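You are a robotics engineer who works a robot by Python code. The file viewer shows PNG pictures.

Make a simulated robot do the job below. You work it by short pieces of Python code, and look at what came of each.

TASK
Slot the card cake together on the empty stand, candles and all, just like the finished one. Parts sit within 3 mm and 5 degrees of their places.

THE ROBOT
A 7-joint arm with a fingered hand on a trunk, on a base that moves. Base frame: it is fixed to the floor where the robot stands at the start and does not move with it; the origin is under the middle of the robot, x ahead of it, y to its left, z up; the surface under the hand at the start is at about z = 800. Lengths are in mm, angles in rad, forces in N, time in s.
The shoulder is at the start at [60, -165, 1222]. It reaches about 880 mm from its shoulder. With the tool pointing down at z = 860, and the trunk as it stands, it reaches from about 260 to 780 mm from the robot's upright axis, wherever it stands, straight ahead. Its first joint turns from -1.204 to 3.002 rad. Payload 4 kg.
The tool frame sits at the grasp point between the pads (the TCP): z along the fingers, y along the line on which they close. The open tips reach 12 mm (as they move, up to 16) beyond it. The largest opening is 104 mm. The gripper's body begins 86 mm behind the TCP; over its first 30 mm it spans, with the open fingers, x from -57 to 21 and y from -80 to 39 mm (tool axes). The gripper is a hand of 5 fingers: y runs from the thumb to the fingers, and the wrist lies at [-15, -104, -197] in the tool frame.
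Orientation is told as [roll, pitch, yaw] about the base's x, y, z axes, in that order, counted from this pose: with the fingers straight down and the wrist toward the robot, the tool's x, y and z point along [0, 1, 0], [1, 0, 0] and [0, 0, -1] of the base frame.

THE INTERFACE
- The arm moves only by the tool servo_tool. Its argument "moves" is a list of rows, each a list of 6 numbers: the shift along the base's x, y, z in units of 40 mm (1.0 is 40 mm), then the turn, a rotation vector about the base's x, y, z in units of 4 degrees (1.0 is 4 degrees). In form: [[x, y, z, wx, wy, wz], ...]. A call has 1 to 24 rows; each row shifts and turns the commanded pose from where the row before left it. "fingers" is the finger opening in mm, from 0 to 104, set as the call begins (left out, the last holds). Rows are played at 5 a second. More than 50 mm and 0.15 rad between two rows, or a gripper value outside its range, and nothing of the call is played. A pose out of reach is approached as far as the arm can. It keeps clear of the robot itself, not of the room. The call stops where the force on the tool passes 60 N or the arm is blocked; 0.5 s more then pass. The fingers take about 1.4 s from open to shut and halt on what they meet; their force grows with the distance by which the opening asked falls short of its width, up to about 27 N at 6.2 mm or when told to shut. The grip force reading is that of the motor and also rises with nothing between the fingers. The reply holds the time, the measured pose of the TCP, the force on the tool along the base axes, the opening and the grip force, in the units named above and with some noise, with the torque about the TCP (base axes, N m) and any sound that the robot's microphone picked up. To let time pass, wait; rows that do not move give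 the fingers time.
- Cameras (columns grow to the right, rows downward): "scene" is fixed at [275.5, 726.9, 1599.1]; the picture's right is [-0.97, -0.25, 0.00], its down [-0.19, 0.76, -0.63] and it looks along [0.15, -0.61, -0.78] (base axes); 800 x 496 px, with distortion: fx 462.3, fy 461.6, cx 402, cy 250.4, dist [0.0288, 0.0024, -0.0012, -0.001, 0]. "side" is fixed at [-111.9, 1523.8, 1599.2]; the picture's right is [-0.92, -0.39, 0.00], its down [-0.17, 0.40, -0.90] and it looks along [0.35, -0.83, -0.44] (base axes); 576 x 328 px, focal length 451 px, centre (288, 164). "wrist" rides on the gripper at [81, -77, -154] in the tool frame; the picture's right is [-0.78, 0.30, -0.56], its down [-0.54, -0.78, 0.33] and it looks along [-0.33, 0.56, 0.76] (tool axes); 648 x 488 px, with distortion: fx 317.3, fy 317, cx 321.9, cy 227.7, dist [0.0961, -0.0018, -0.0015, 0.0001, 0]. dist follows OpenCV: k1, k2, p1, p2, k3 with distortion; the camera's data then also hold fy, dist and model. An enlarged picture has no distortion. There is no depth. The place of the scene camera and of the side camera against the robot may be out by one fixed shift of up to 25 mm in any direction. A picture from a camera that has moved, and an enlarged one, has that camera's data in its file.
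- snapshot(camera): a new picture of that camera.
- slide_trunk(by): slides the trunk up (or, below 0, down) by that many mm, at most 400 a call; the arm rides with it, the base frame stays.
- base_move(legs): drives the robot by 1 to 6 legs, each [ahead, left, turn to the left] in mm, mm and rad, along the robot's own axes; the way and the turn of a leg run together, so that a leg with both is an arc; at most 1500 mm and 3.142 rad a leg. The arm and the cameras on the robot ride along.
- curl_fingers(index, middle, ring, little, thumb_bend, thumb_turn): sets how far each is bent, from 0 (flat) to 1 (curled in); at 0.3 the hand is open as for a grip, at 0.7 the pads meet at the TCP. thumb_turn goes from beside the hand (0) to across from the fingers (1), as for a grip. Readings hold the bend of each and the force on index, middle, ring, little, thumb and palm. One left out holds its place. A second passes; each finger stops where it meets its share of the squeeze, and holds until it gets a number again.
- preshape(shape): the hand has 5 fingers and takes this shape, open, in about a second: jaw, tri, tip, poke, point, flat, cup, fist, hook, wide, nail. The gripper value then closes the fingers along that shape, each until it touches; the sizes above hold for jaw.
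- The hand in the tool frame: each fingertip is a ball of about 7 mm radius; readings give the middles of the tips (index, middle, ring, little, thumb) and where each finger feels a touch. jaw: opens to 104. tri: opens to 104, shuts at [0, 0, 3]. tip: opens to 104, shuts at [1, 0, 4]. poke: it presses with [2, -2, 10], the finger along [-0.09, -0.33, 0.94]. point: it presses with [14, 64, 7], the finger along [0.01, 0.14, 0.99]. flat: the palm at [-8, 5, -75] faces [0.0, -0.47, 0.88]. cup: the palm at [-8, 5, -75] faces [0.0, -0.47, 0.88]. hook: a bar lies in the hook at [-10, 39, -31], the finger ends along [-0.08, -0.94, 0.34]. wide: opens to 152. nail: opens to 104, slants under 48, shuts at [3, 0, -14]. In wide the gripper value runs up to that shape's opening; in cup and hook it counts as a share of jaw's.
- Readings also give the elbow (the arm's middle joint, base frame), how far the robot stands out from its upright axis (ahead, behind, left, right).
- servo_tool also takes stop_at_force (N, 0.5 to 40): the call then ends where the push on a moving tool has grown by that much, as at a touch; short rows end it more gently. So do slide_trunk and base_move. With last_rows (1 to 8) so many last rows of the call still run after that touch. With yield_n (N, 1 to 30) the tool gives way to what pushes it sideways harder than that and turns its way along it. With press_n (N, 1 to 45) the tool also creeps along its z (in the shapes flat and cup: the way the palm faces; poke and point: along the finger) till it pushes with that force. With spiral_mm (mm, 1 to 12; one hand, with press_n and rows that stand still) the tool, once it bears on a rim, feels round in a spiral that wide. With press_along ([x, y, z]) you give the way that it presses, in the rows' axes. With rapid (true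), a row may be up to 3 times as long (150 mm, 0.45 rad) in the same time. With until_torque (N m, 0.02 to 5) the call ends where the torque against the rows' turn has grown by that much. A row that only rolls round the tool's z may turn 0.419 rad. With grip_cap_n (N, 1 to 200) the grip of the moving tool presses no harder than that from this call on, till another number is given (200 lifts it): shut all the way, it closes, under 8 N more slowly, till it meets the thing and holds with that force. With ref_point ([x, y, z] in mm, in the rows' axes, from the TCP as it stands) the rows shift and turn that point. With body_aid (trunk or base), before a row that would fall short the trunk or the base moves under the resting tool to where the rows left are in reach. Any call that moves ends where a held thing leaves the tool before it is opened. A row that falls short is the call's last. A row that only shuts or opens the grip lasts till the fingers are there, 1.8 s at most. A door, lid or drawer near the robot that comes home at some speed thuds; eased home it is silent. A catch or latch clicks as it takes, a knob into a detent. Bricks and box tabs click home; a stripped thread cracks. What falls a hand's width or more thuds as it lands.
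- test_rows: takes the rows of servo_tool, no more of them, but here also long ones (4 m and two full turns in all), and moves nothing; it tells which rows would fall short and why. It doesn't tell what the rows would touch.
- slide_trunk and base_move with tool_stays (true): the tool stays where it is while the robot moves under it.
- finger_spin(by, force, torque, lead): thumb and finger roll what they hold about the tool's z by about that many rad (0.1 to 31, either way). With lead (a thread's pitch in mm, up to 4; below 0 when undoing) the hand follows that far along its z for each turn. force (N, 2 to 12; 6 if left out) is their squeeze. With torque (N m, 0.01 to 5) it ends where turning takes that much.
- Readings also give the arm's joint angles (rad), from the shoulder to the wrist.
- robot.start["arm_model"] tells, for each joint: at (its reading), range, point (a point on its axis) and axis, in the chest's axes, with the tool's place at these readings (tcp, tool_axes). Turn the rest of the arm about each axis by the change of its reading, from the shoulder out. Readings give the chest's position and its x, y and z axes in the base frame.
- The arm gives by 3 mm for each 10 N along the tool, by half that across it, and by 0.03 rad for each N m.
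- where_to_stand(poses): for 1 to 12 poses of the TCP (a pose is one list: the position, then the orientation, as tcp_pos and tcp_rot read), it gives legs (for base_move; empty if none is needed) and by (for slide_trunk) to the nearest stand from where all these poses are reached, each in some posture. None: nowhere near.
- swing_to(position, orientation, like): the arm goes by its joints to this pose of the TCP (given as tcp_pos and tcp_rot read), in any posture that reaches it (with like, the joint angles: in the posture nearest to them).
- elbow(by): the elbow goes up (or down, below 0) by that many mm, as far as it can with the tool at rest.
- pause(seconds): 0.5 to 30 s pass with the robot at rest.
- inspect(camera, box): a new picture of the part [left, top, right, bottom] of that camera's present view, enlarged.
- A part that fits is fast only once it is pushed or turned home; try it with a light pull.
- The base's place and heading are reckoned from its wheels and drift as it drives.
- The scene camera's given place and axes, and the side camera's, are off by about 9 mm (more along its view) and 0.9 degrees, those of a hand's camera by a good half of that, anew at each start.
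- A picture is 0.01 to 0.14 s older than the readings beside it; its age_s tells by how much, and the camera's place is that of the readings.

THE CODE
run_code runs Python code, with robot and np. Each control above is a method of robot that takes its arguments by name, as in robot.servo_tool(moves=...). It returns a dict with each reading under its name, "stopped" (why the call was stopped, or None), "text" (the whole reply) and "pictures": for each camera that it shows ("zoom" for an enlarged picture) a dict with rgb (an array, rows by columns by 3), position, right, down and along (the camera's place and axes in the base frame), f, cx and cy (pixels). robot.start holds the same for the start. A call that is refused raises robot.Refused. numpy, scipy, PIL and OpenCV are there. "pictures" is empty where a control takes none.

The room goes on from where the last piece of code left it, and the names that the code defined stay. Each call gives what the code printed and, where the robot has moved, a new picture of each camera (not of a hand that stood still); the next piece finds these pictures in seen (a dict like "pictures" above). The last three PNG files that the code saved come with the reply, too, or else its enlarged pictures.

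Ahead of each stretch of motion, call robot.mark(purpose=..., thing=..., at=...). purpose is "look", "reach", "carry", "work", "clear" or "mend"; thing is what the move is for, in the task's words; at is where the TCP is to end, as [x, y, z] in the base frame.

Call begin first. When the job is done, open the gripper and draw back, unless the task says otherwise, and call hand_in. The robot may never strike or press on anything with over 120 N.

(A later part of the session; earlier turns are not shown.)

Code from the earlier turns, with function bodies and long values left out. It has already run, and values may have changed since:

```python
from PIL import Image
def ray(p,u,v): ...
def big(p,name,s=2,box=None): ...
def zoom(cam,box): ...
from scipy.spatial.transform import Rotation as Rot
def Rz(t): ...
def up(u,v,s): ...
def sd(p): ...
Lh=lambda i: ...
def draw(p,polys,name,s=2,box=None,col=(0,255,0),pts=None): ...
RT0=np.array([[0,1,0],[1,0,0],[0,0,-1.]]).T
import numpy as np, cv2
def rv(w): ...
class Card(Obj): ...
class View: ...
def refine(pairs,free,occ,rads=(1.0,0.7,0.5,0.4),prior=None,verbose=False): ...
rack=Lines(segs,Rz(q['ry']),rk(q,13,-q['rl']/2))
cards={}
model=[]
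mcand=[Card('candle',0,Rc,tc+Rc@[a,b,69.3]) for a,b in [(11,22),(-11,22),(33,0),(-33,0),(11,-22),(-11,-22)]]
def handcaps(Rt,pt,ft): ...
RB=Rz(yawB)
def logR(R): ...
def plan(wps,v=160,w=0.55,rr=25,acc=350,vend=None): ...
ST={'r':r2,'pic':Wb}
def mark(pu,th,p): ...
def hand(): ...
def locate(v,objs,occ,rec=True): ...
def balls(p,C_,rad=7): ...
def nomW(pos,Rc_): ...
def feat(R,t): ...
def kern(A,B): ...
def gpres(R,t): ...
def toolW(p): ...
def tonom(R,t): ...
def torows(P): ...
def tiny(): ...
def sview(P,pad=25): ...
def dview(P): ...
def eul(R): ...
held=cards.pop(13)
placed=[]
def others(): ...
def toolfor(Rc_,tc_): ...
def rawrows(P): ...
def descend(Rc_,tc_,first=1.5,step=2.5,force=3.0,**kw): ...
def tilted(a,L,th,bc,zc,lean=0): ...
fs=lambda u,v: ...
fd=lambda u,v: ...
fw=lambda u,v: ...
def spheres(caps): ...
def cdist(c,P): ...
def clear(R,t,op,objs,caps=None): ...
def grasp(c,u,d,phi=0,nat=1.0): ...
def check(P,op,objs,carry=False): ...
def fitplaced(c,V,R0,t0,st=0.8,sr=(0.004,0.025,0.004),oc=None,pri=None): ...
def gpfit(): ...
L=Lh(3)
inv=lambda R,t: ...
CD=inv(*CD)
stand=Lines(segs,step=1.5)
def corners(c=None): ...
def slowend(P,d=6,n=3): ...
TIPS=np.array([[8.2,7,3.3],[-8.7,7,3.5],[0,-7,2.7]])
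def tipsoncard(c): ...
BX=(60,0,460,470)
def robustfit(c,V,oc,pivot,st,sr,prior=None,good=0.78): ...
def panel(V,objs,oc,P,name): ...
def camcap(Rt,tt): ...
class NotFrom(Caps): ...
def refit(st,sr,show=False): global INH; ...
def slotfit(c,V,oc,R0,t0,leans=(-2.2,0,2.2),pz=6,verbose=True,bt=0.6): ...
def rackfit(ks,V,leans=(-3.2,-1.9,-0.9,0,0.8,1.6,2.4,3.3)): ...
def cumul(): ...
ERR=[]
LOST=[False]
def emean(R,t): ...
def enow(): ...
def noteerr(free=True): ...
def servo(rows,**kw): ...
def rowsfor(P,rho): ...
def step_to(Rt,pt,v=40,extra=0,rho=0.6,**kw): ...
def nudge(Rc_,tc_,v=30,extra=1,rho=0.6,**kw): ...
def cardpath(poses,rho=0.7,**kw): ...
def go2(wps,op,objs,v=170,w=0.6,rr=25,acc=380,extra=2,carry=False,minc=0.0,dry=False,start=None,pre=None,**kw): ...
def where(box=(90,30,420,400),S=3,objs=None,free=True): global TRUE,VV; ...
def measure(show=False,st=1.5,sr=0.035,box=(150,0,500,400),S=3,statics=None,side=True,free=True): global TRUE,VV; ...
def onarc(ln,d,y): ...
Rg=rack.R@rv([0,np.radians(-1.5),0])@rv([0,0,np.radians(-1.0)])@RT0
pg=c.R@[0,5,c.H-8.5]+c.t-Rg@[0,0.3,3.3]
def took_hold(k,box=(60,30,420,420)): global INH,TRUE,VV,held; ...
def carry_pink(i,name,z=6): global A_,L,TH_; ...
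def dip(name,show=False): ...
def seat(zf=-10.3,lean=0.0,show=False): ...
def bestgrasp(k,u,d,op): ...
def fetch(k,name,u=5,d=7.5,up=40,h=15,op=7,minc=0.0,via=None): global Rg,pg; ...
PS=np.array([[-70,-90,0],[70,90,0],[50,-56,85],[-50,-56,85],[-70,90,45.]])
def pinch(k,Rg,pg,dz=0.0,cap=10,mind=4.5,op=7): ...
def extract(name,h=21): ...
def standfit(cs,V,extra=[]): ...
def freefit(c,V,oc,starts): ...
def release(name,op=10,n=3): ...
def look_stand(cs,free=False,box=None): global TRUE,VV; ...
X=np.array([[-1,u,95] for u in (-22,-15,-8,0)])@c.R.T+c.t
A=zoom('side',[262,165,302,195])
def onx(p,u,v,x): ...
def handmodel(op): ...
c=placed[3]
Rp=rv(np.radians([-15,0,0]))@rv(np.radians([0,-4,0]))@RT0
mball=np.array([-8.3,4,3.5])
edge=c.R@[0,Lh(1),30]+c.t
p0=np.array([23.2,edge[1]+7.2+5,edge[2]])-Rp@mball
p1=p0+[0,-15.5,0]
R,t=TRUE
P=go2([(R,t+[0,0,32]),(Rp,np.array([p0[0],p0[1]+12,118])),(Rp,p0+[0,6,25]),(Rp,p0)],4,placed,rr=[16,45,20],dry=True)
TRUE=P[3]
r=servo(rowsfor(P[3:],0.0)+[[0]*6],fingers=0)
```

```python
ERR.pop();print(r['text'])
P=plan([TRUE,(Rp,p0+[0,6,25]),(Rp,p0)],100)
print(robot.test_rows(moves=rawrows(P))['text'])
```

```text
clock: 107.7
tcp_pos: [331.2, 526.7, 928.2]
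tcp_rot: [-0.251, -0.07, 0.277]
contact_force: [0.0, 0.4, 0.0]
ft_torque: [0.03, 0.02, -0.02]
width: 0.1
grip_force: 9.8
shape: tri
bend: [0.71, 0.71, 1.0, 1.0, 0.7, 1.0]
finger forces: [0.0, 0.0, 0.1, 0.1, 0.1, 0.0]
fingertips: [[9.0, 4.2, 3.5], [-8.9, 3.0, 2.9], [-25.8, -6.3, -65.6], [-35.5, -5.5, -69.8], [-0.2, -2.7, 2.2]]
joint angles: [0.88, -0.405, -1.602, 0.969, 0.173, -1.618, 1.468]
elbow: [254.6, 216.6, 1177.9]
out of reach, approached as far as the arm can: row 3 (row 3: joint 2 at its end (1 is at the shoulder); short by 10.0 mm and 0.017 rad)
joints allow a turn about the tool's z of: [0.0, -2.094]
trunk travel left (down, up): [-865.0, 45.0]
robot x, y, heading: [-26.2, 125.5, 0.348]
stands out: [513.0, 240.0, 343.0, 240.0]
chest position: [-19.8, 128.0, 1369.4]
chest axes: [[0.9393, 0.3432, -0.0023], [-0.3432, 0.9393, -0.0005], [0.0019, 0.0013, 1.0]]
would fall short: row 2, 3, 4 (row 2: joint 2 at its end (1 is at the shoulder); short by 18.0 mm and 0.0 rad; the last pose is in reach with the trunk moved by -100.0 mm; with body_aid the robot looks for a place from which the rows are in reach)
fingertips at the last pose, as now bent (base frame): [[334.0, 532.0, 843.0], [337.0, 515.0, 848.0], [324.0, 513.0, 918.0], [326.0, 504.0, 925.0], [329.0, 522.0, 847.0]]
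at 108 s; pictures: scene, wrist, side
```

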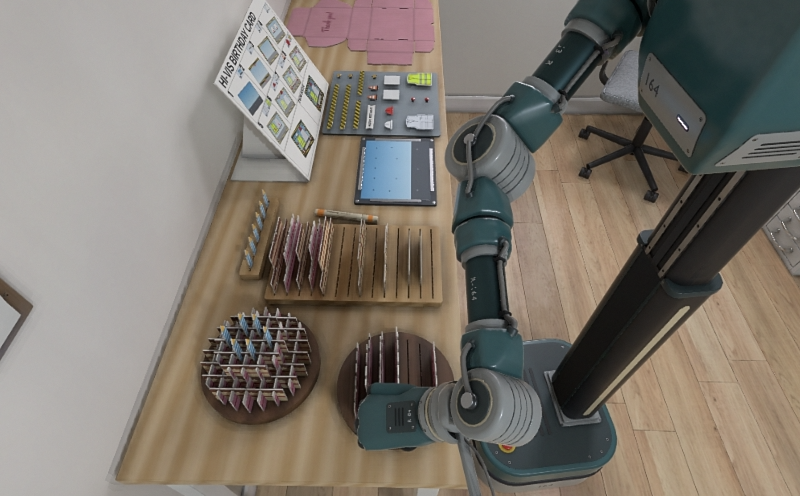

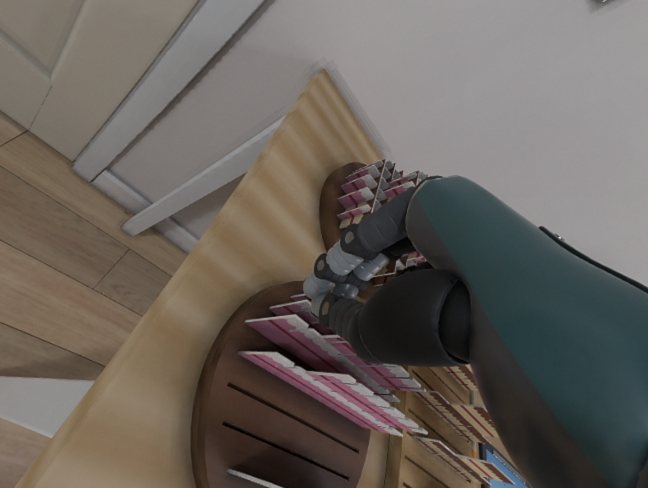

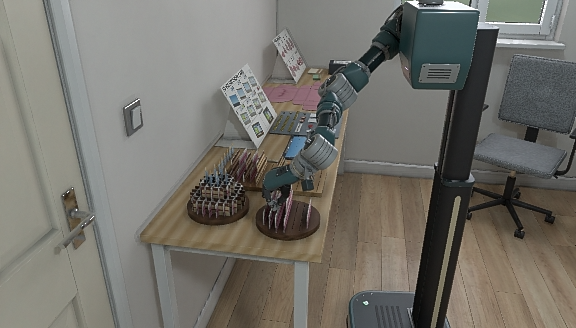

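```python
LOST[0]=True;noteerr()
c=placed[3];c.R=rv([np.radians(3.6),0,0]);c.t=np.array([22.2,9.8,-5.55])
placed[4].R=rv([0,np.radians(-1.95),0]);placed[4].t=np.array([0.3,0,-10.6])
for tl,zc in ((0,38),(-4,34),(3,38)):
    Rp=rv(np.radians([tl,0,0]))@rv(np.radians([0,-4,0]))@RT0;edge=c.R@[0,Lh(1),zc]+c.t
    p0=np.array([22,edge[1]+7.2+5,edge[2]])-Rp@mball;p1=p0+[0,-15.5,0]
    c2=Card('pink',1,c.R,c.t-[0,9.8,0])
    print(tl,p0,clear(Rp,p0,-3,placed),clear(Rp,p1,-3,[p for p in placed if p is not c]),clear(Rp,p1+[0,3,0],-3,[c2]))
    P=plan([TRUE,(Rp,p0+[0,4,35]),(Rp,p0)],100);print(check(P,-3,placed),robot.test_rows(moves=rawrows(P))['text'][:150])
```

```text
n [ 0.  0. -0. -0. -0.  0.]
0 [ 17.77 112.95  40.94] (4.5, 'mid3', ('pink', 1, [22.0, 10.0])) (3.4, 'th3', ('pink', 0, [0.0, 0.0])) (1.7, 'mid3', ('pink', 1, [22.0, 0.0]))
(4.5, 'mid3', ('pink', 1, [22.0, 10.0]), [18.0, 113.0, 41.0]) every row is in reach
fingertips at the last pose, as now bent (base frame): [[332.0, 532.0, 856.0], [336.0, 514.0, 856.0], [327.0, 495.0, 924.0], [33
-4 [ 17.77 113.41  36.36] (4.5, 'mid3', ('pink', 1, [22.0, 10.0])) (3.2, 'th3', ('pink', 0, [0.0, 0.0])) (1.7, 'mid3', ('pink', 1, [22.0, 0.0]))
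(4.5, 'mid3', ('pink', 1, [22.0, 10.0]), [18.0, 113.0, 36.0]) every row is in reach
fingertips at the last pose, as now bent (base frame): [[332.0, 532.0, 850.0], [336.0, 514.0, 853.0], [326.0, 500.0, 921.0], [32
3 [ 17.77 112.77  41.37] (4.5, 'mid3', ('pink', 1, [22.0, 10.0])) (3.1, 'th3', ('pink', 0, [0.0, 0.0])) (1.7, 'mid3', ('pink', 1, [22.0, 0.0]))
(4.5, 'mid3', ('pink', 1, [22.0, 10.0]), [18.0, 113.0, 41.0]) every row is in reach
fingertips at the last pose, as now bent (base frame): [[332.0, 532.0, 857.0], [336.0, 514.0, 856.0], [328.0, 492.0, 923.0], [33
at 108 s; pictures: scene, wrist, side
```

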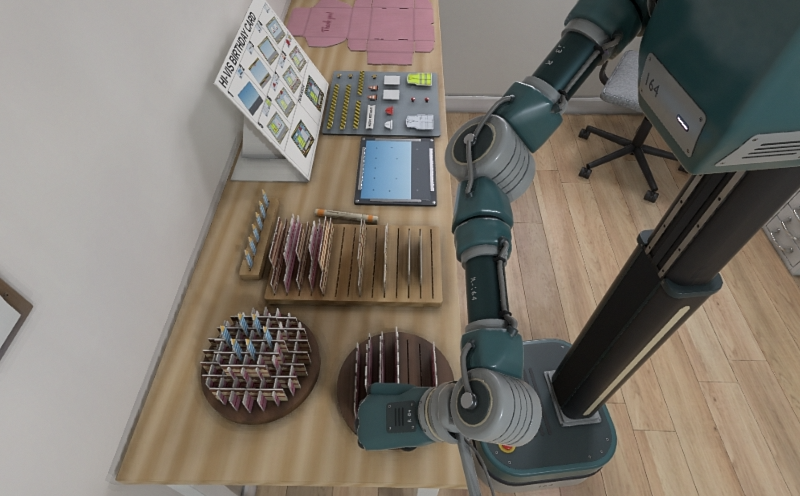

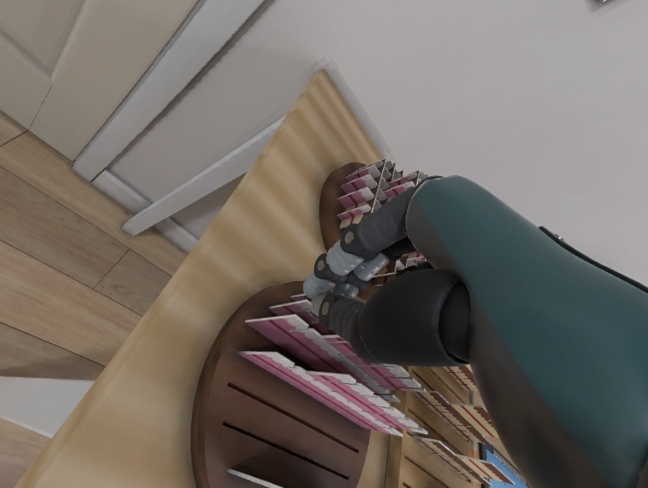

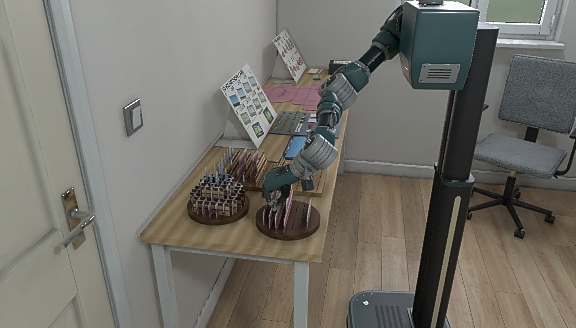

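```python
Rp=rv(np.radians([-2,0,0]))@rv(np.radians([0,-4,0]))@RT0;edge=c.R@[0,Lh(1),36]+c.t
p0=np.array([22,edge[1]+7.2+5,edge[2]])-Rp@mball
mark('mend','pink card that was dragged up',p0)
r=go2([(Rp,p0+[0,6,38]),(Rp,p0+[0,3,0])],-3,placed,v=110,rr=25,extra=1);print([l for l in r['text'].split('\n') if 'reach' in l])
LOST[0]=True;look_stand([c],box=(150,100,500,488));corners(c);print(TRUE[1]-p0)
```

```text
rows 6 clear (7.5, 'mid3', ('pink', 1, [22.0, 10.0]), [18.0, 116.0, 39.0]) aim [ 17.77 116.18  38.65] [-2.   -4.    0.07]
tcpW [ 16.21 114.36  36.34] rot [-1.89 -3.73  0.07] F [-0.66  1.    0.7 ] T [-0.02 -0.04 -0.02] w 0.1 gf 9.7 stop None t 109.2
[]
cam shift [0.14 0.49 0.38] [0.11 0.03 0.07] inl 691 857 sig [0.17 0.3  0.34]
true [ 16.38 115.23  36.5 ] [-1.77 -3.7   0.14]
n [-0. -0.  0. -0. -0.  0.]
pink 1 fit 0.73 [22.01  9.27 -7.12] [ 2.17 -0.81 -0.17]
corners [ 21.8  -75.88 -10.35] [22.23 94.41 -3.89] L 85.21
[-1.38  2.05 -2.15]
at 109 s; pictures: scene, wrist, side, t0.png
```

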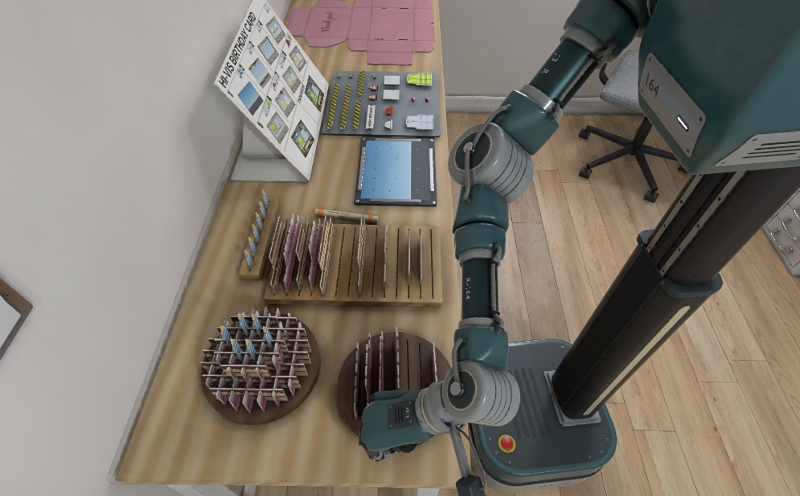

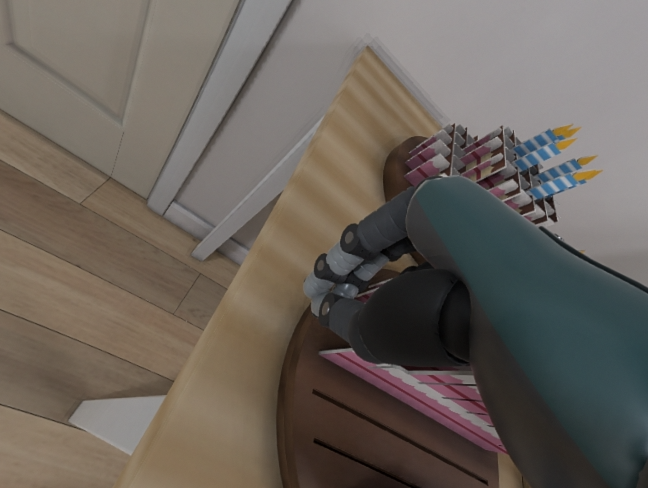

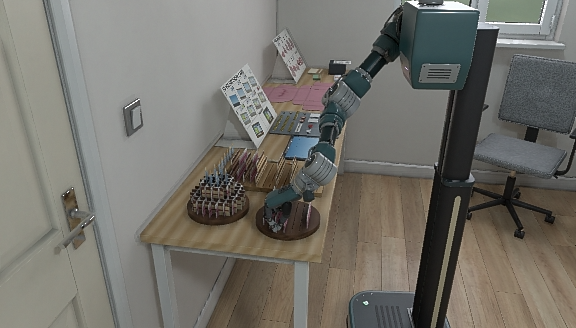

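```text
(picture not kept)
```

```python
R,t=TRUE;z=t[2]
P=[(R,t)]+[(R,np.array([17.8,b,z])) for b in (112,108.5,105.5,102.5,100,98.3,97.3,97.3)]
mark('mend','pink card that was dragged up',P[-1][1])
rows=rowsfor(P,1.0);back=[np.r_[RB@[0,d/40,0],0,0,0].tolist() for d in (3,6,3)]
r=servo(rows+back,stop_at_force=2.5,last_rows=3)
c.R=np.eye(3);c.t=np.array([22,0,-10.6])
look_stand([c],box=(150,100,500,488));corners(c);big(VV[2].p,'a.png',2)
```

```text
tcpW [ 17.24 101.3   39.85] rot [-1.73 -3.8   0.21] F [-0.53  0.35 -0.1 ] T [-0.02  0.01  0.01] w 0.1 gf 9.8 stop None t 112.8
cam shift [-0.58 -0.19 -0.66] [-0.07  0.1  -0.1 ] inl 860 1034 sig [0.13 0.23 0.3 ]
true [ 16.27 100.78  39.17] [-1.81 -3.7   0.12]
n [-1.53 -8.53  2.66 -0.04 -0.   -0.02]
pink 1 fit 0.73 [ 24.12  -2.86 -13.89] [ 1.7  -1.2   0.43]
corners [ 24.81 -88.03 -16.41] [ 23.42  82.3  -11.37] L 85.21
at 113 s; pictures: scene, wrist, side, t1.png, a.png
```

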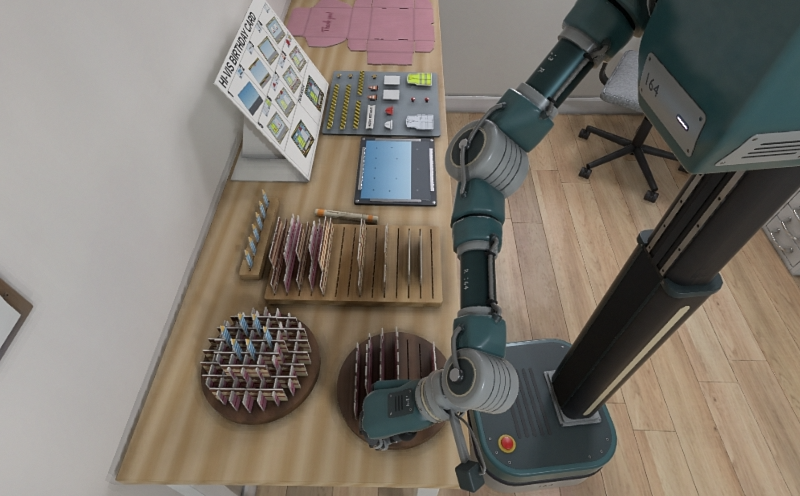

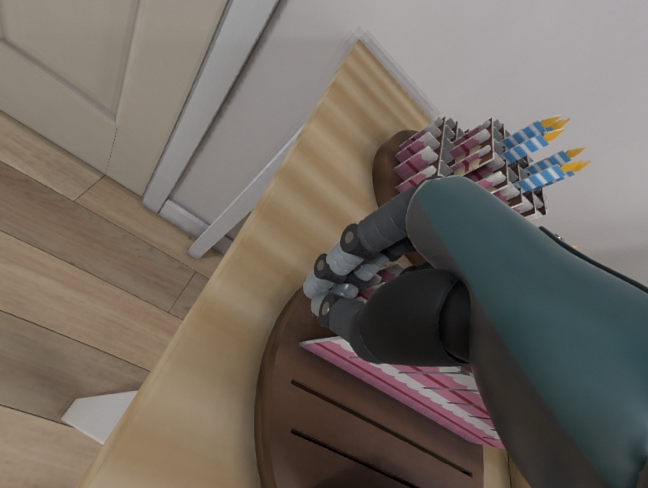

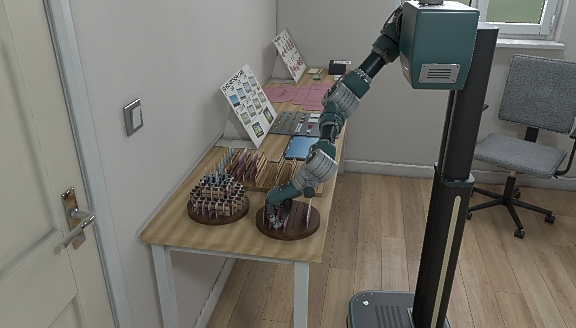

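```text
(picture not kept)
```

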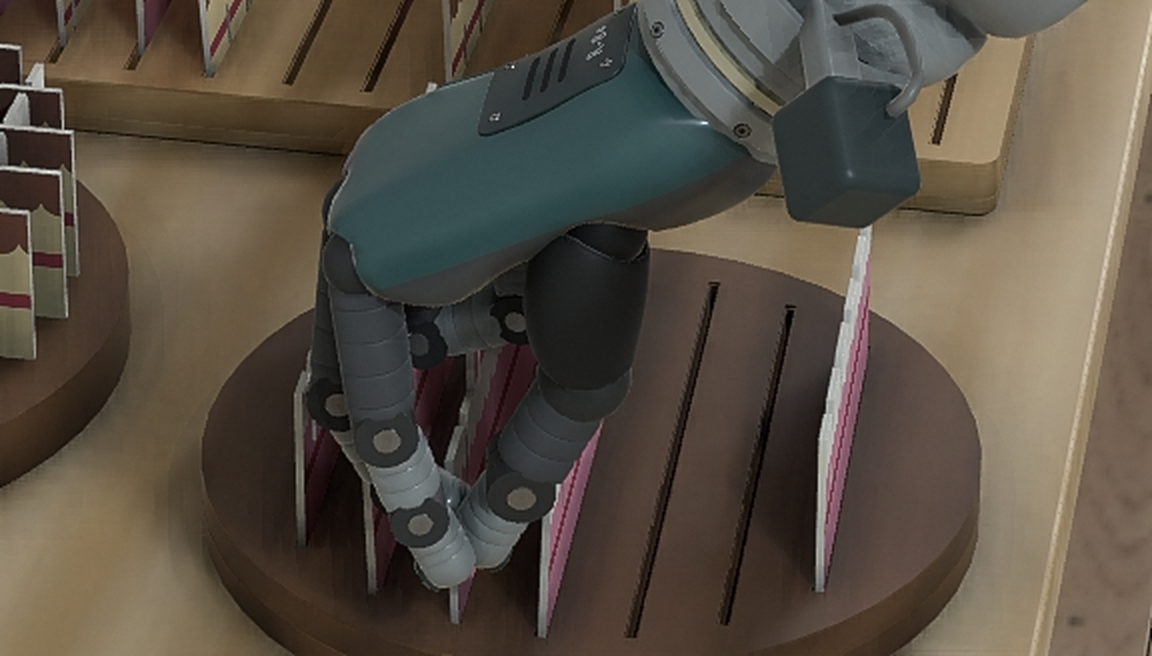

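```python
print(r['text'])
c.R=np.eye(3);c.t=np.array([22,0,-10.6]);draw(VV[2].pic(),c.lines(),'a.png',3,(170,130,330,328))
```

```text
clock: 112.8
tcp_pos: [333.4, 511.1, 860.1]
tcp_rot: [-0.035, -0.064, 0.26]
contact_force: [-0.6, 0.2, -0.1]
ft_torque: [-0.02, 0.0, 0.01]
width: 0.1
grip_force: 9.8
shape: tri
bend: [0.71, 0.71, 1.0, 1.0, 0.7, 1.0]
finger forces: [0.0, 0.1, 0.1, 0.1, 0.0, 0.1]
fingertips: [[9.0, 4.2, 3.5], [-8.9, 3.0, 2.9], [-25.0, -5.6, -65.6], [-36.9, -5.9, -70.3], [-0.2, -2.7, 2.2]]
joint angles: [0.752, -0.251, -1.602, 1.045, 0.054, -1.381, 1.634]
elbow: [261.6, 165.1, 1132.4]
joints allow a turn about the tool's z of: [0.175, -1.396]
a touch in row 10; it went on from row 11
trunk travel left (down, up): [-865.0, 45.0]
robot x, y, heading: [-26.2, 125.5, 0.348]
stands out: [509.0, 240.0, 283.0, 240.0]
chest position: [-19.7, 127.6, 1369.5]
chest axes: [[0.9393, 0.3431, -0.0022], [-0.3431, 0.9393, -0.0002], [0.002, 0.001, 1.0]]
at 113 s; pictures: a.png
```

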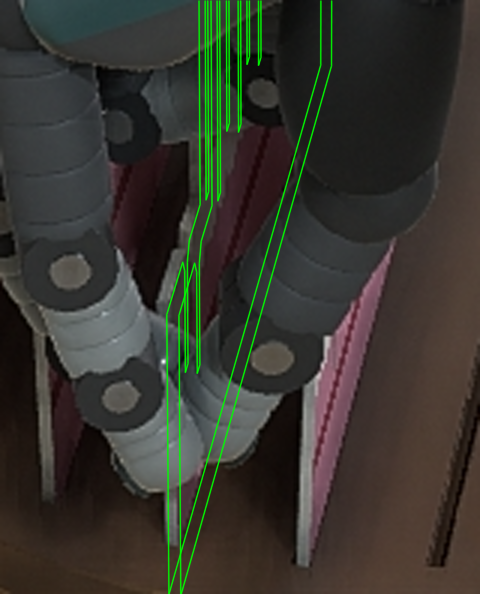

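```python
LOST[0]=True;noteerr();R,t=TRUE
r=servo(rowsfor([(R,t),(R,t+[0,3,0]),(R,t+[0,8,1]),(R,t+[0,11,3])],1.0))
where((150,100,500,488),objs=[stand]+model+[p for p in placed if p is not c],free=False)
A=zoom('side',[262,195,298,231]);
ca=Card('pink',1,*tilted(22,Lh(1),3.5,-Lh(1)+0.3,-10.6))
draw(sd(A),c.lines(),'a.png',1.5);draw(sd(A),ca.lines(),'b.png',1.5)
Image.fromarray(np.hstack([np.array(Image.open(n))[:,200:650] for n in ('a.png','b.png')])).save('c.png');import os;os.remove('a.png');os.remove('b.png')
```

```text
n [-0.  0. -0.  0.  0. -0.]
tcpW [ 16.61 111.11  39.61] rot [-1.84 -3.84  0.12] F [-0.28  0.49 -0.3 ] T [ 0.01 -0.    0.  ] w 0.1 gf 10.1 stop None t 114.4
cam shift [0.47 0.6  0.06] [0.03 0.11 0.  ] inl 760 948 sig [0.17 0.3  0.33]
true [ 16.8  111.78  39.47] [-1.81 -3.72  0.12]
n [ 0.54 -0.   -2.7  -0.   -0.02  0.  ]
at 114 s; pictures: scene, wrist, side, t0.png, c.png
```

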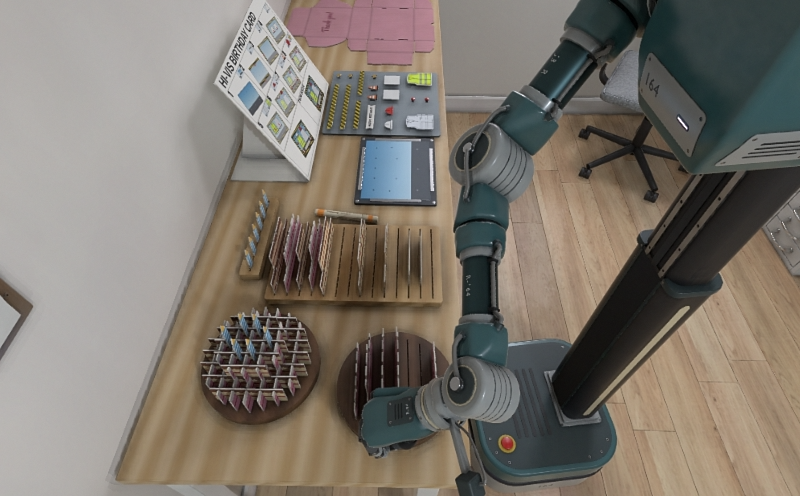

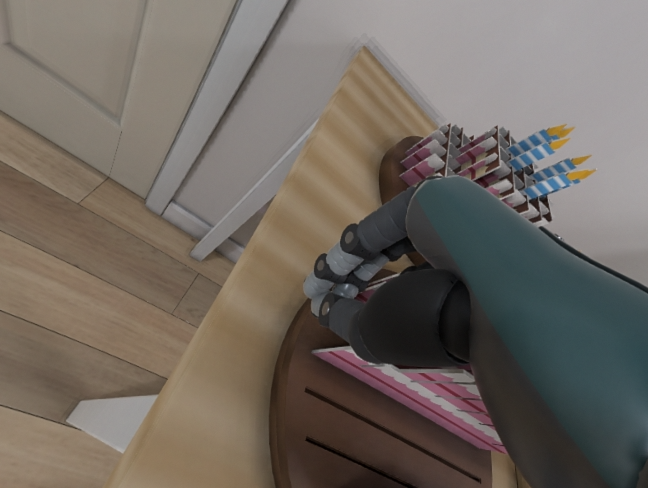

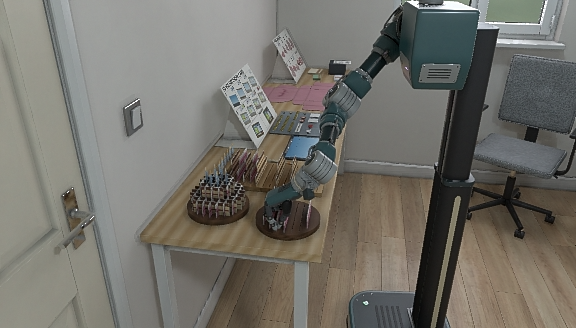

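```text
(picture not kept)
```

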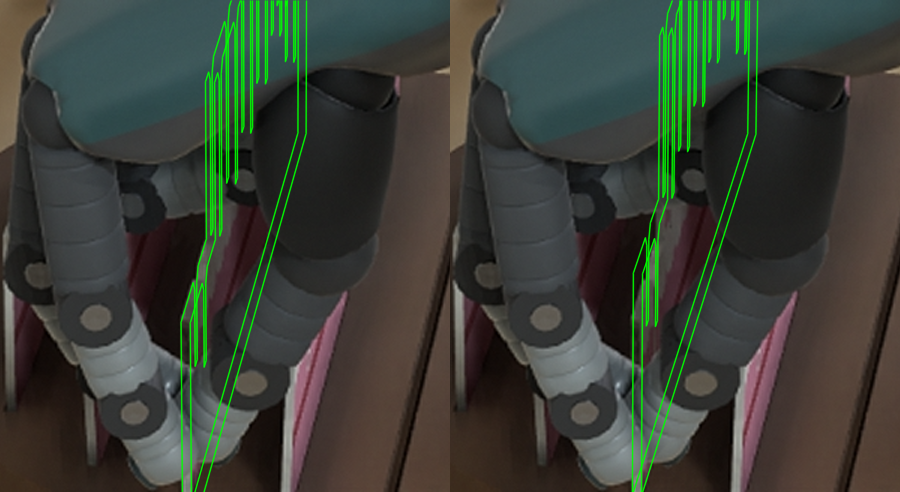

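```python
V=[sview(PS),View(A,*CD),VV[0]];oc=others()+[handcaps(*TRUE,ST['r']['fingertips']),NotFrom(camcap(*TRUE),VV[0].t)]
for th in (0,1.2,2.4,3.0,3.6):
    best=(0,)
    for ln in (-3.5,-2.5,-1.5,-0.5,0.5,1.5,2.5,3.5):
        c.R,c.t=tilted(22-ln*0.09,Lh(1),th,-Lh(1)+th*0.1,-10.6,ln)
        s,sg=refine([(x,c) for x in V],[c],oc,rads=(0.8,0.5),prior={c:(np.array([0.3,0.15,0.15]),np.array([0.001,0.02,0.002]))})
        f=sum(a[0] for a in s)/sum(a[1] for a in s)
        if f>best[0]: best=(round(f,2),eul(c.R),s)
    print(th,best)
im=cv2.convertScaleAbs(A['rgb'][60:328,150:400],alpha=1.8);Image.fromarray(cv2.resize(im,None,fx=2.5,fy=2.5,interpolation=cv2.INTER_CUBIC)).save('c.png')
```

```text
0 (0.66, array([ 0.  , -1.18, -0.01]), [(139, 187, 0.059), (10, 39, 0.19)])
1.2 (0.62, array([ 1.2 , -1.22, -0.03]), [(132, 192, 0.06), (11, 38, 0.252)])
2.4 (0.63, array([ 2.4 , -1.26, -0.02]), [(137, 198, 0.066), (12, 39, 0.206)])
3.0 (0.62, array([ 3.  , -1.26, -0.04]), [(137, 201, 0.069), (10, 38, 0.232)])
3.6 (0.62, array([ 3.6 , -1.27, -0.04]), [(137, 202, 0.078), (13, 38, 0.213)])
at 114 s; pictures: c.png
```

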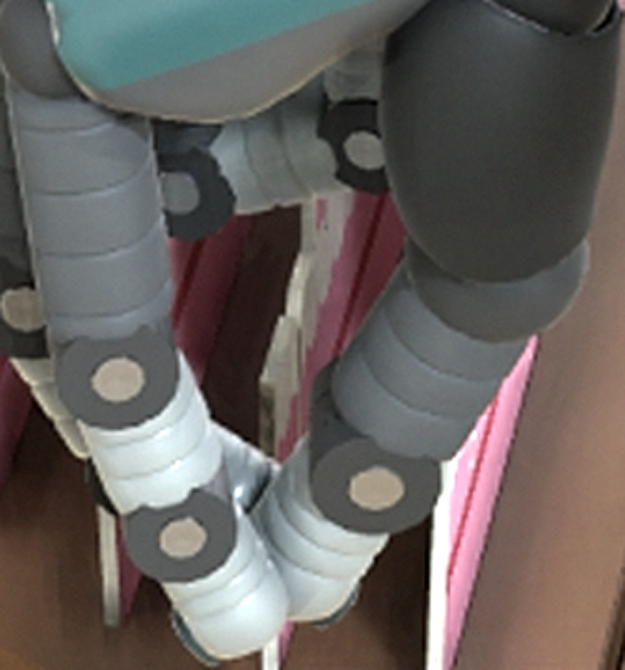

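```python
c.R=rv([0,np.radians(-1.2),0]);c.t=np.array([22.2,0,-10.6])
NAT=rv(np.radians([0,-5.3,0]))
tc_=Card('pink',1)
for phi,d in ((0,6),(0,7.5),(-12,6.5),(-20,7.5),(-28,8)):
    out=[]
    for ln,z in ((0,-0.5),(-2,-4.5),(-4,-4.5)):
        tc_.R=rv([0,np.radians(ln),0]);tc_.t=np.array([-22,0,z]);R=tc_.R@rv([np.radians(phi),0,0])@NAT@RT0;t=tc_.R@[0,5,95-d]+tc_.t-R@[0,-0.8,3.2]
        out.append(clear(R,t,0,[placed[4]])[:2])
    print(phi,d,out,clear(R,t-[3.5,0,0],9,[placed[4]])[:2],((TIPS@R.T+t-tc_.t)@tc_.R-[0,0,95])[:,1:].ravel())
```

```text
0 6 [(2.6, 'mid3'), (1.6, 'mid3'), (4.1, 'mid3')] (4.6, 'mid3') [13.2  -5.38 -3.7  -5.58  5.   -6.07]
0 7.5 [(1.4, 'mid3'), (0.5, 'mid3'), (2.6, 'mid2')] (3.4, 'mid3') [13.2  -6.88 -3.7  -7.08  5.   -7.57]
-12 6.5 [(2.6, 'inail'), (2.6, 'mid3'), (5.1, 'mid3')] (5.5, 'mid3') [13.15 -7.6  -3.42 -4.28  4.98 -6.57]
-20 7.5 [(2.0, 'inail'), (2.8, 'mid3'), (5.3, 'mid3')] (5.6, 'mid3') [12.92 -9.72 -3.03 -4.13  4.97 -7.57]
-28 8 [(0.9, 'idx3'), (1.2, 'idx2'), (3.9, 'idx2')] (4.4, 'idx2') [ 12.53 -11.3   -2.48  -3.54   4.96  -8.07]
at 114 s; pictures: none, as the robot has not moved
```

```python
def bestgrasp(k,u,d,op,phi=0):
    c=cards[k];ob=[o for j,o in cards.items() if j!=k];best=None
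    R=rack.R@rv([np.radians(phi),0,0])@NAT@RT0;ln=logR(rack.R.T@c.R)[1]
    for y in np.arange(-1.6,1.61,0.4):
        t=c.R@[0,u,c.H-d]+c.t-R@[0,y,3.2];s=min(clear(R,t,op,ob)[0],1.5)-0.25*abs(y+0.6-np.clip(ln*90,-1,1))
        if best is None or s>best[0]: best=(s,R,t,y)
    print('grasp',best[2],'y',round(best[3],1),clear(best[1],best[2],op,ob));return best[1],best[2]
def fetch(k,name,u=5,d=7.5,phi=0,up=40,h=15,op=7,minc=0.0,skip=1,zt=None,fing=True):
    global Rg,pg
    Rg,pg=bestgrasp(k,u,d,op,phi)
    R,t=TRUE;mark('reach',name,pg);zt=zt or max(t[2]+up,pg[2]+up,120)
    r=go2([(R,np.array([t[0],t[1],zt])),(Rg,np.array([pg[0],pg[1]+10,zt])),(Rg,pg+[0,0,h])],op,list(cards.values())+placed[:len(placed)-skip]+model+mcand,rr=[28,30],extra=2,minc=minc,**({'fingers':op} if fing else {}))
    where();print('err',TRUE[1]-pg-[0,0,h],eul(TRUE[0]@Rg.T),np.array(r['fingertips'])[[0,1,4],1])
    rackfit([k-1,k,k+1],[VV[0],sview(np.vstack(cards[k].lines()))]);Rg,pg=bestgrasp(k,u,d,op,phi)
fetch(1,'tall pink card',d=7,phi=-12,skip=0,zt=125,op=8)
standfit(placed[2:],[sview(PS),dview(PS)])
```

```text
grasp [ 208.25 -271.41   76.43] y -1.6 (-0.6, 'tnail', ('brown', 2, [185.0, -276.0]))
rows 19 clear (3.5, 'th3', ('pink', 1, [209.0, -277.0]), [208.0, -271.0, 91.0]) aim [ 208.25 -271.41   91.43] [-12.14  -4.94  -1.57]
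tcpW [ 211.03 -269.32   90.25] rot [-11.81  -4.86  -1.48] F [-0.84 -0.81  0.1 ] T [-0.01  0.02  0.02] w 8.1 gf 0.0 stop None t 119.3
cam shift [-0.8  -0.85  0.18] [ 0.05 -0.02 -0.02] inl 820 1161 sig [0.15 0.26 0.17]
true [ 210.24 -270.08   90.36] [-11.76  -4.88  -1.51]
n [ 1.42  0.95 -0.76  0.27  0.05  0.05]
err [ 1.99  1.33 -1.07] [0.38 0.07 0.07] [ 11.4  10.5 -11.2]
brown 1 fit 0.91 t [-0.04 -0.11  0.12] rot [ 0.05  1.59 -0.04] top 2.32
pink 1 fit 0.89 t [ 0.03 -0.11  0.1 ] rot [ 0.04 -1.96 -0.03] top -3.21
brown 2 fit 0.9 t [-0.04 -0.08  0.02] rot [ 0.07  1.56 -0.06] top 2.28
grasp [ 208.22 -271.43   76.25] y -1.6 (-0.7, 'tnail', ('brown', 2, [185.0, -276.0]))
pink 2 fit 0.79 t [0.24 0.29 0.08] rot [0.06 2.03 0.01] top 3.6
pink 1 fit 0.67 t [0.15 0.04 0.02] rot [ 0.04  0.1  -0.01] top 0.31
pink 0 fit 0.67 t [0.51 0.14 0.06] rot [-0.   -1.96 -0.02] top -2.74
at 119 s; pictures: scene, wrist, side, t1.png
```

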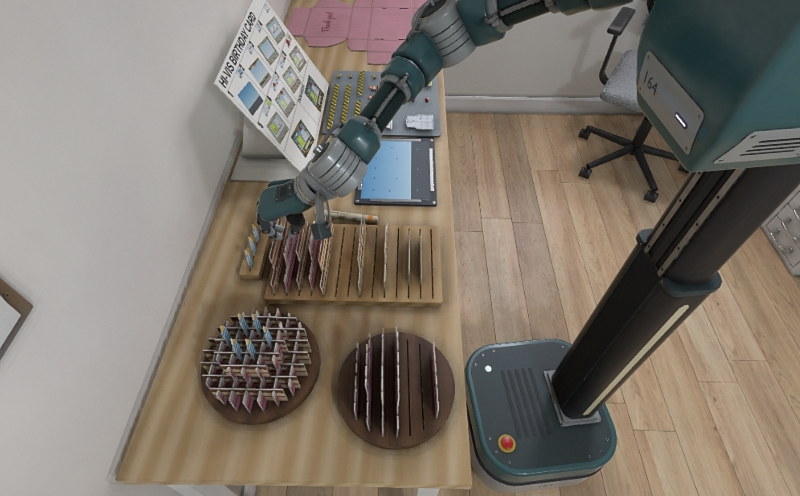

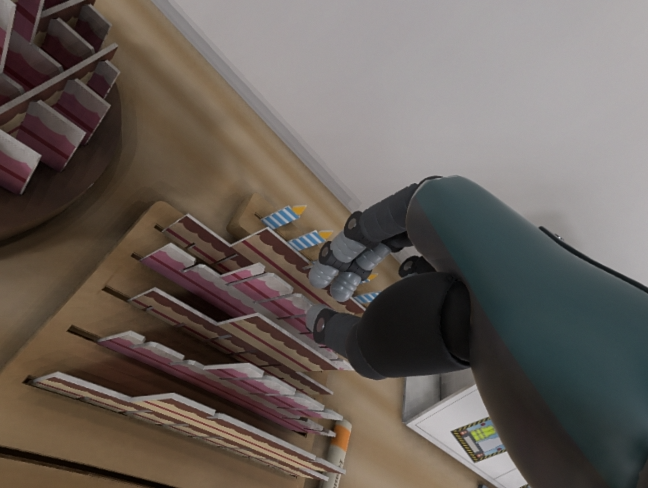

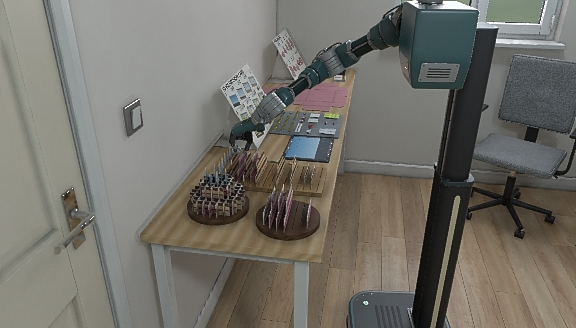

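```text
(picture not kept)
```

```python
def extract(name,h=21):
    R,t=TRUE;mark('carry',name,t+[0,0,h]);ln=logR(rack.R.T@held.R)[1];da=-ln*(held.H-12)
    r=servo(rowsfor([(R,t+[da*min(1,z/5),0,z]) for z in (0,2,5.5,10,15,h-1.5,h)],1.0),stop_at_force=2.5);print(r['finger forces'])
    if r['finger forces'][4]<2: print('LOST');return False
    f=measure(box=(60,30,420,440),statics=list(cards.values())+[rack],side=False,st=1,sr=0.03);T=tipsoncard(held);print(T.ravel());return f>0.65 and T[:,2].max()<-3.0 and not r['stopped']
ok=pinch(1,Rg,pg+[1.0,0,0],mind=3.6,op=8) and extract('tall pink card')
```

```text
step [ -1.02  -1.35 -14.11] [-0.38 -0.07 -0.07]
tcpW [ 209.7  -271.03   77.46] rot [-12.34  -5.31  -1.39] F [-0.32 -0.02  0.6 ] T [ 0.03 -0.02  0.  ] w 8.1 gf 0.2 stop None t 120.4
cam shift [ 0.28 -0.4  -1.28] [ 0.14  0.04 -0.07] inl 687 1117 sig [0.16 0.27 0.18]
true [ 209.76 -271.23   75.84] [-12.21  -5.27  -1.47]
n [ 1.39  0.77 -0.86  0.09 -0.28  0.16]
err [ 0.53  0.2  -0.4 ] tips [10.05 13.44 -8.75 10.21 -3.12 -5.4  -3.89  5.24 -7.31] clear (0.2, 'tnail', ('brown', 2, [185.0, -276.0]))
tcpW [ 209.82 -271.16   77.44] rot [-12.33  -5.32  -1.43] F [-0.1  -0.39 -0.2 ] T [-0.02  0.01  0.01] w 0.0 gf 10.0 stop None t 121.8
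[[9.4, 6.6, 4.1], [-7.5, 6.5, 3.7]] [0.6, -6.2, 2.8] [4.1, 5.9, 0.0, 0.0, 10.1, 0.0]
cam shift [ 0.17 -0.07 -1.08] [ 0.03 -0.02 -0.09] inl 579 991 sig [0.13 0.28 0.18]
n [ 1.48  0.7  -0.37 -0.01 -0.35  0.11]
0.74 true [ 209.85 -271.3    76.34] card [ 209.56 -276.5   -13.96] [ 0.38  0.35 -2.34] in hand [14.01 -8.78 88.92] [ 5.94 12.57  0.79]
tips [ 6.8  13.26 -9.03  6.86 -3.27 -5.54 -7.17  5.04 -8.07]
tcpW [ 209.3  -271.09   96.11] rot [-12.23  -5.24  -1.61] F [ 0.95  0.47 -0.6 ] T [-0.03 -0.02 -0.01] w 0.0 gf 10.0 stop None t 123.5
[4.5, 5.3, 0.0, 0.1, 9.9, 0.1]
cam shift [ 0.12 -0.32  0.95] [ 0.03 -0.13  0.07] inl 712 1135 sig [0.12 0.27 0.16]
n [ 1.43  0.58 -0.39  0.07 -0.31  0.07]
fit 0.88 [(275, 327, 0.03), (306, 333, 0.055)] sig [0.08 0.11 0.18]
card [ 210.65 -273.02    6.42] [ 2.66 -0.24 -2.8 ] in hand [17.35 -7.88 88.78] [ 5.41 14.72  1.39] true [ 209.85 -271.25   97.2 ]
[ 6.69 13.28 -9.03  6.91 -3.11 -4.91 -7.21  5.   -7.62]
at 124 s; pictures: scene, wrist, side, t1.png, t0.png
```

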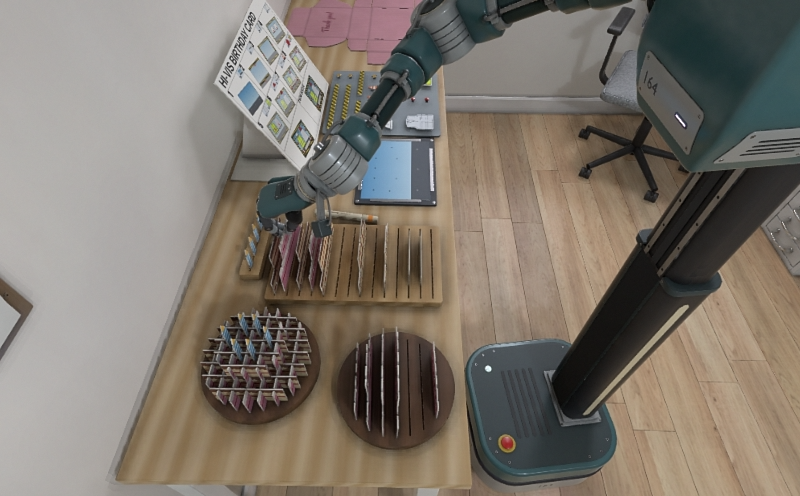

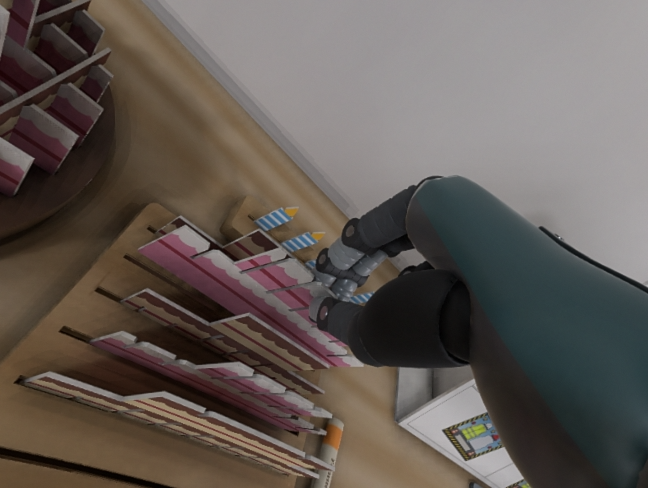

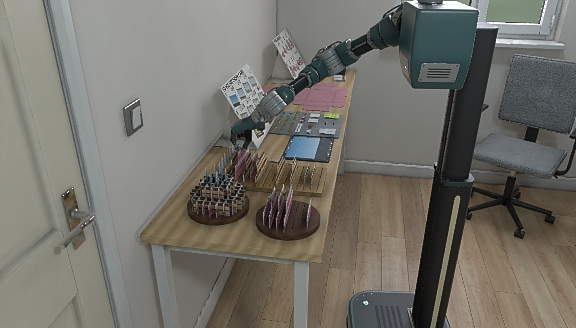

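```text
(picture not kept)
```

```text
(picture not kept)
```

```python
def carry_pink(i,name,z=5.5):
    global L,A_,TH_
    L=Lh(abs(i));A_=22*i;TH_=np.degrees(8/(2*L))
    Rt,pt=toolfor(*tilted(A_,L,TH_,-L+2.2,z));R,t=TRUE;zt=t[2]+(99-held.t[2])
    mark('carry',name,pt-[0,0,14]);ob=others()
    r=go2([(R,np.array([t[0],t[1],zt+4])),(Rt,np.array([pt[0]-3,pt[1]-20,zt+2])),(Rt,pt+[-2,0,25]),(Rt,pt)],0,ob,rr=[22,45,20],carry=True,minc=3,v=180,acc=300,extra=3)
    print(r['finger forces'],[l for l in r['text'].split('\n') if 'reach' in l])
    if r['finger forces'][4]<2: print('LOST');return
    measure(box=BX,st=1.2,sr=0.02);corners();print(tipsoncard(held).ravel())
carry_pink(-1,'tall pink card')
```

```text
rows 19 clear (9.4, 'inail', ('pink', 0, [1.0, 0.0]), [-22.0, 4.0, 100.0]) aim [-22.5    3.78 100.29] [-12.03  -5.44   1.26]
tcpW [-21.42   4.7   97.65] rot [-11.79  -5.54   1.44] F [-0.1  -0.39  0.2 ] T [-0.02  0.01  0.02] w 0.0 gf 10.3 stop None t 128.5
[4.6, 5.1, 0.1, 0.0, 9.7, 0.1] []
cam shift [ 0.18 -0.03  1.26] [-0.01  0.02 -0.1 ] inl 2160 2797 sig [0.06 0.13 0.11]
n [ 0.86  0.62 -1.19  0.2  -0.05  0.08]
fit 0.78 [(301, 361, 0.044), (163, 217, 0.062), (221, 299, 0.14)] sig [0.06 0.1  0.12]
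card [-19.76   3.52   7.2 ] [ 3.1  -0.64 -0.74] in hand [17.82 -6.82 89.7 ] [ 4.89 14.85  2.28] true [-21.49   4.51  98.88]
corners [-20.8  -81.56   2.59] [-18.71  88.59  11.81] L 85.21
[ 6.31 13.36 -8.22  6.8  -3.01 -4.06 -7.45  4.89 -6.64]
at 129 s; pictures: scene, wrist, side, t1.png
```

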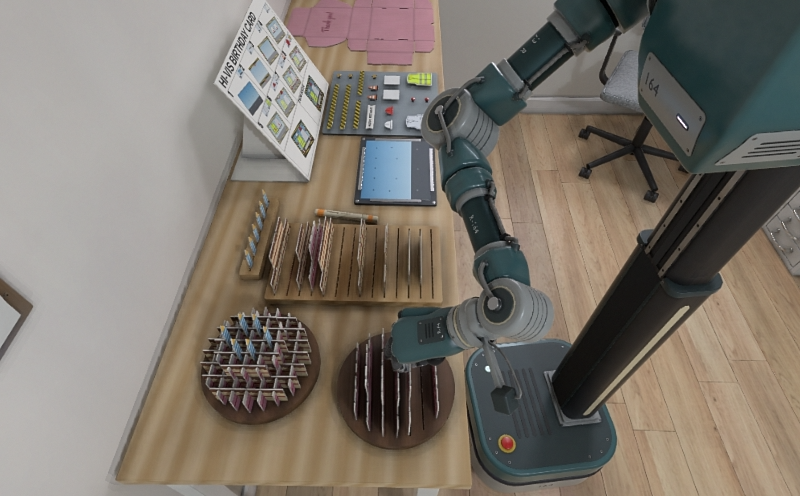

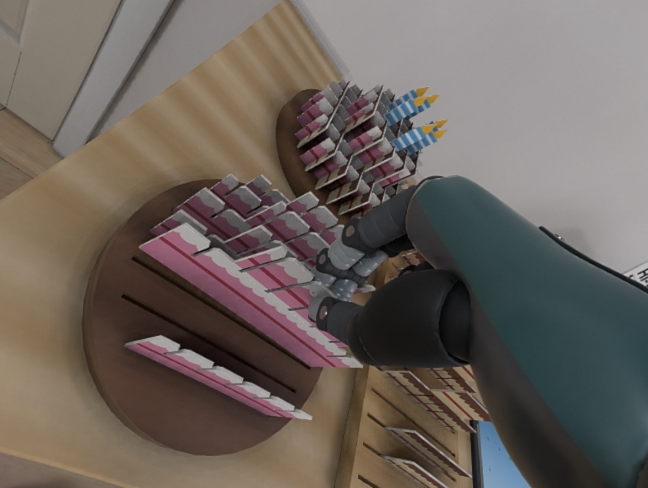

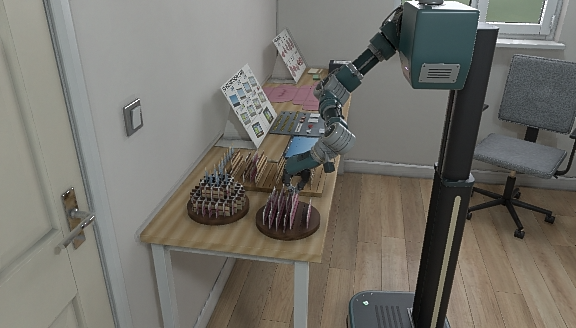

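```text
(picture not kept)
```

```python
def dip(name,ln=0,show=False):
    z0=(held.R@[0,-L,0]+held.t)[2]
    zs=[z for z in ([(z0+1.5)/2] if z0>2.2 else [])]+[min(z0,1.3),0.2,-1.5]
    ps=[tilted(A_,L,TH_,-L+2.2,z,ln*0.5) for z in zs]+[tilted(A_,L,TH_,-L+1.3,-3.0,ln),tilted(A_,L,TH_,-L,-4.0,ln),tilted(A_,L,TH_,-L-0.7,-4.5,ln)]
    mark('work',name+' into its groove',toolfor(*tilted(A_,L,0,-L,-6))[1]);held.zmin=1.0
    r=cardpath(ps,stop_at_force=4);measure(box=BX,st=0.7,sr=0.015,show=show);corners();print(tipsoncard(held).ravel(),clear(*TRUE,0,placed)[:2])
dip('tall pink card',-0.8)
```

```text
total [-2.51 -3.67 -7.71] [-0.41 -0.16  0.69]
tcpW [-24.95  -0.98  89.88] rot [-12.23  -5.99   1.82] F [-1.01  0.89  0.1 ] T [ 0.05 -0.02  0.03] w 0.0 gf 9.9 stop None t 130.3
cam shift [1.11 0.78 0.22] [-0.02  0.07  0.  ] inl 2093 2718 sig [0.05 0.11 0.1 ]
n [ 0.54 -0.56 -1.72  0.07 -0.21 -0.11]
fit 0.78 [(266, 322, 0.045), (154, 188, 0.058), (181, 260, 0.19)] sig [0.08 0.1  0.12]
card [-21.83  -0.08  -1.43] [ 3.83 -0.91 -0.21] in hand [19.63 -6.9  89.09] [ 4.97 16.04  2.31] true [-23.99  -0.25  90.03]
corners [-22.05 -85.1   -7.12] [-21.61  84.93   4.26] L 85.21
[ 6.33 13.27 -8.59  6.82 -3.02 -4.09 -7.43  4.83 -6.86] (4.2, 'mid3')
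at 130 s; pictures: scene, wrist, side, t0.png
```

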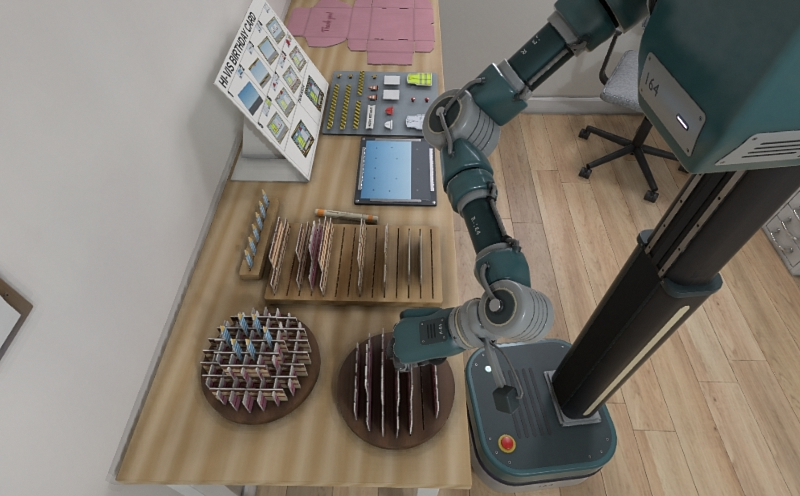

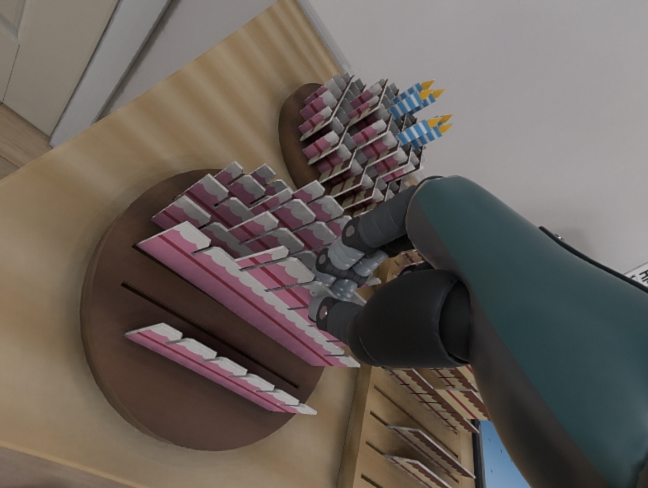

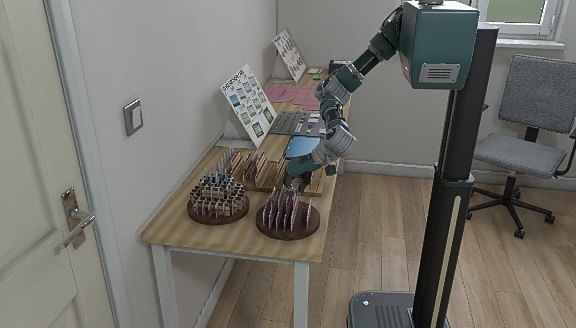

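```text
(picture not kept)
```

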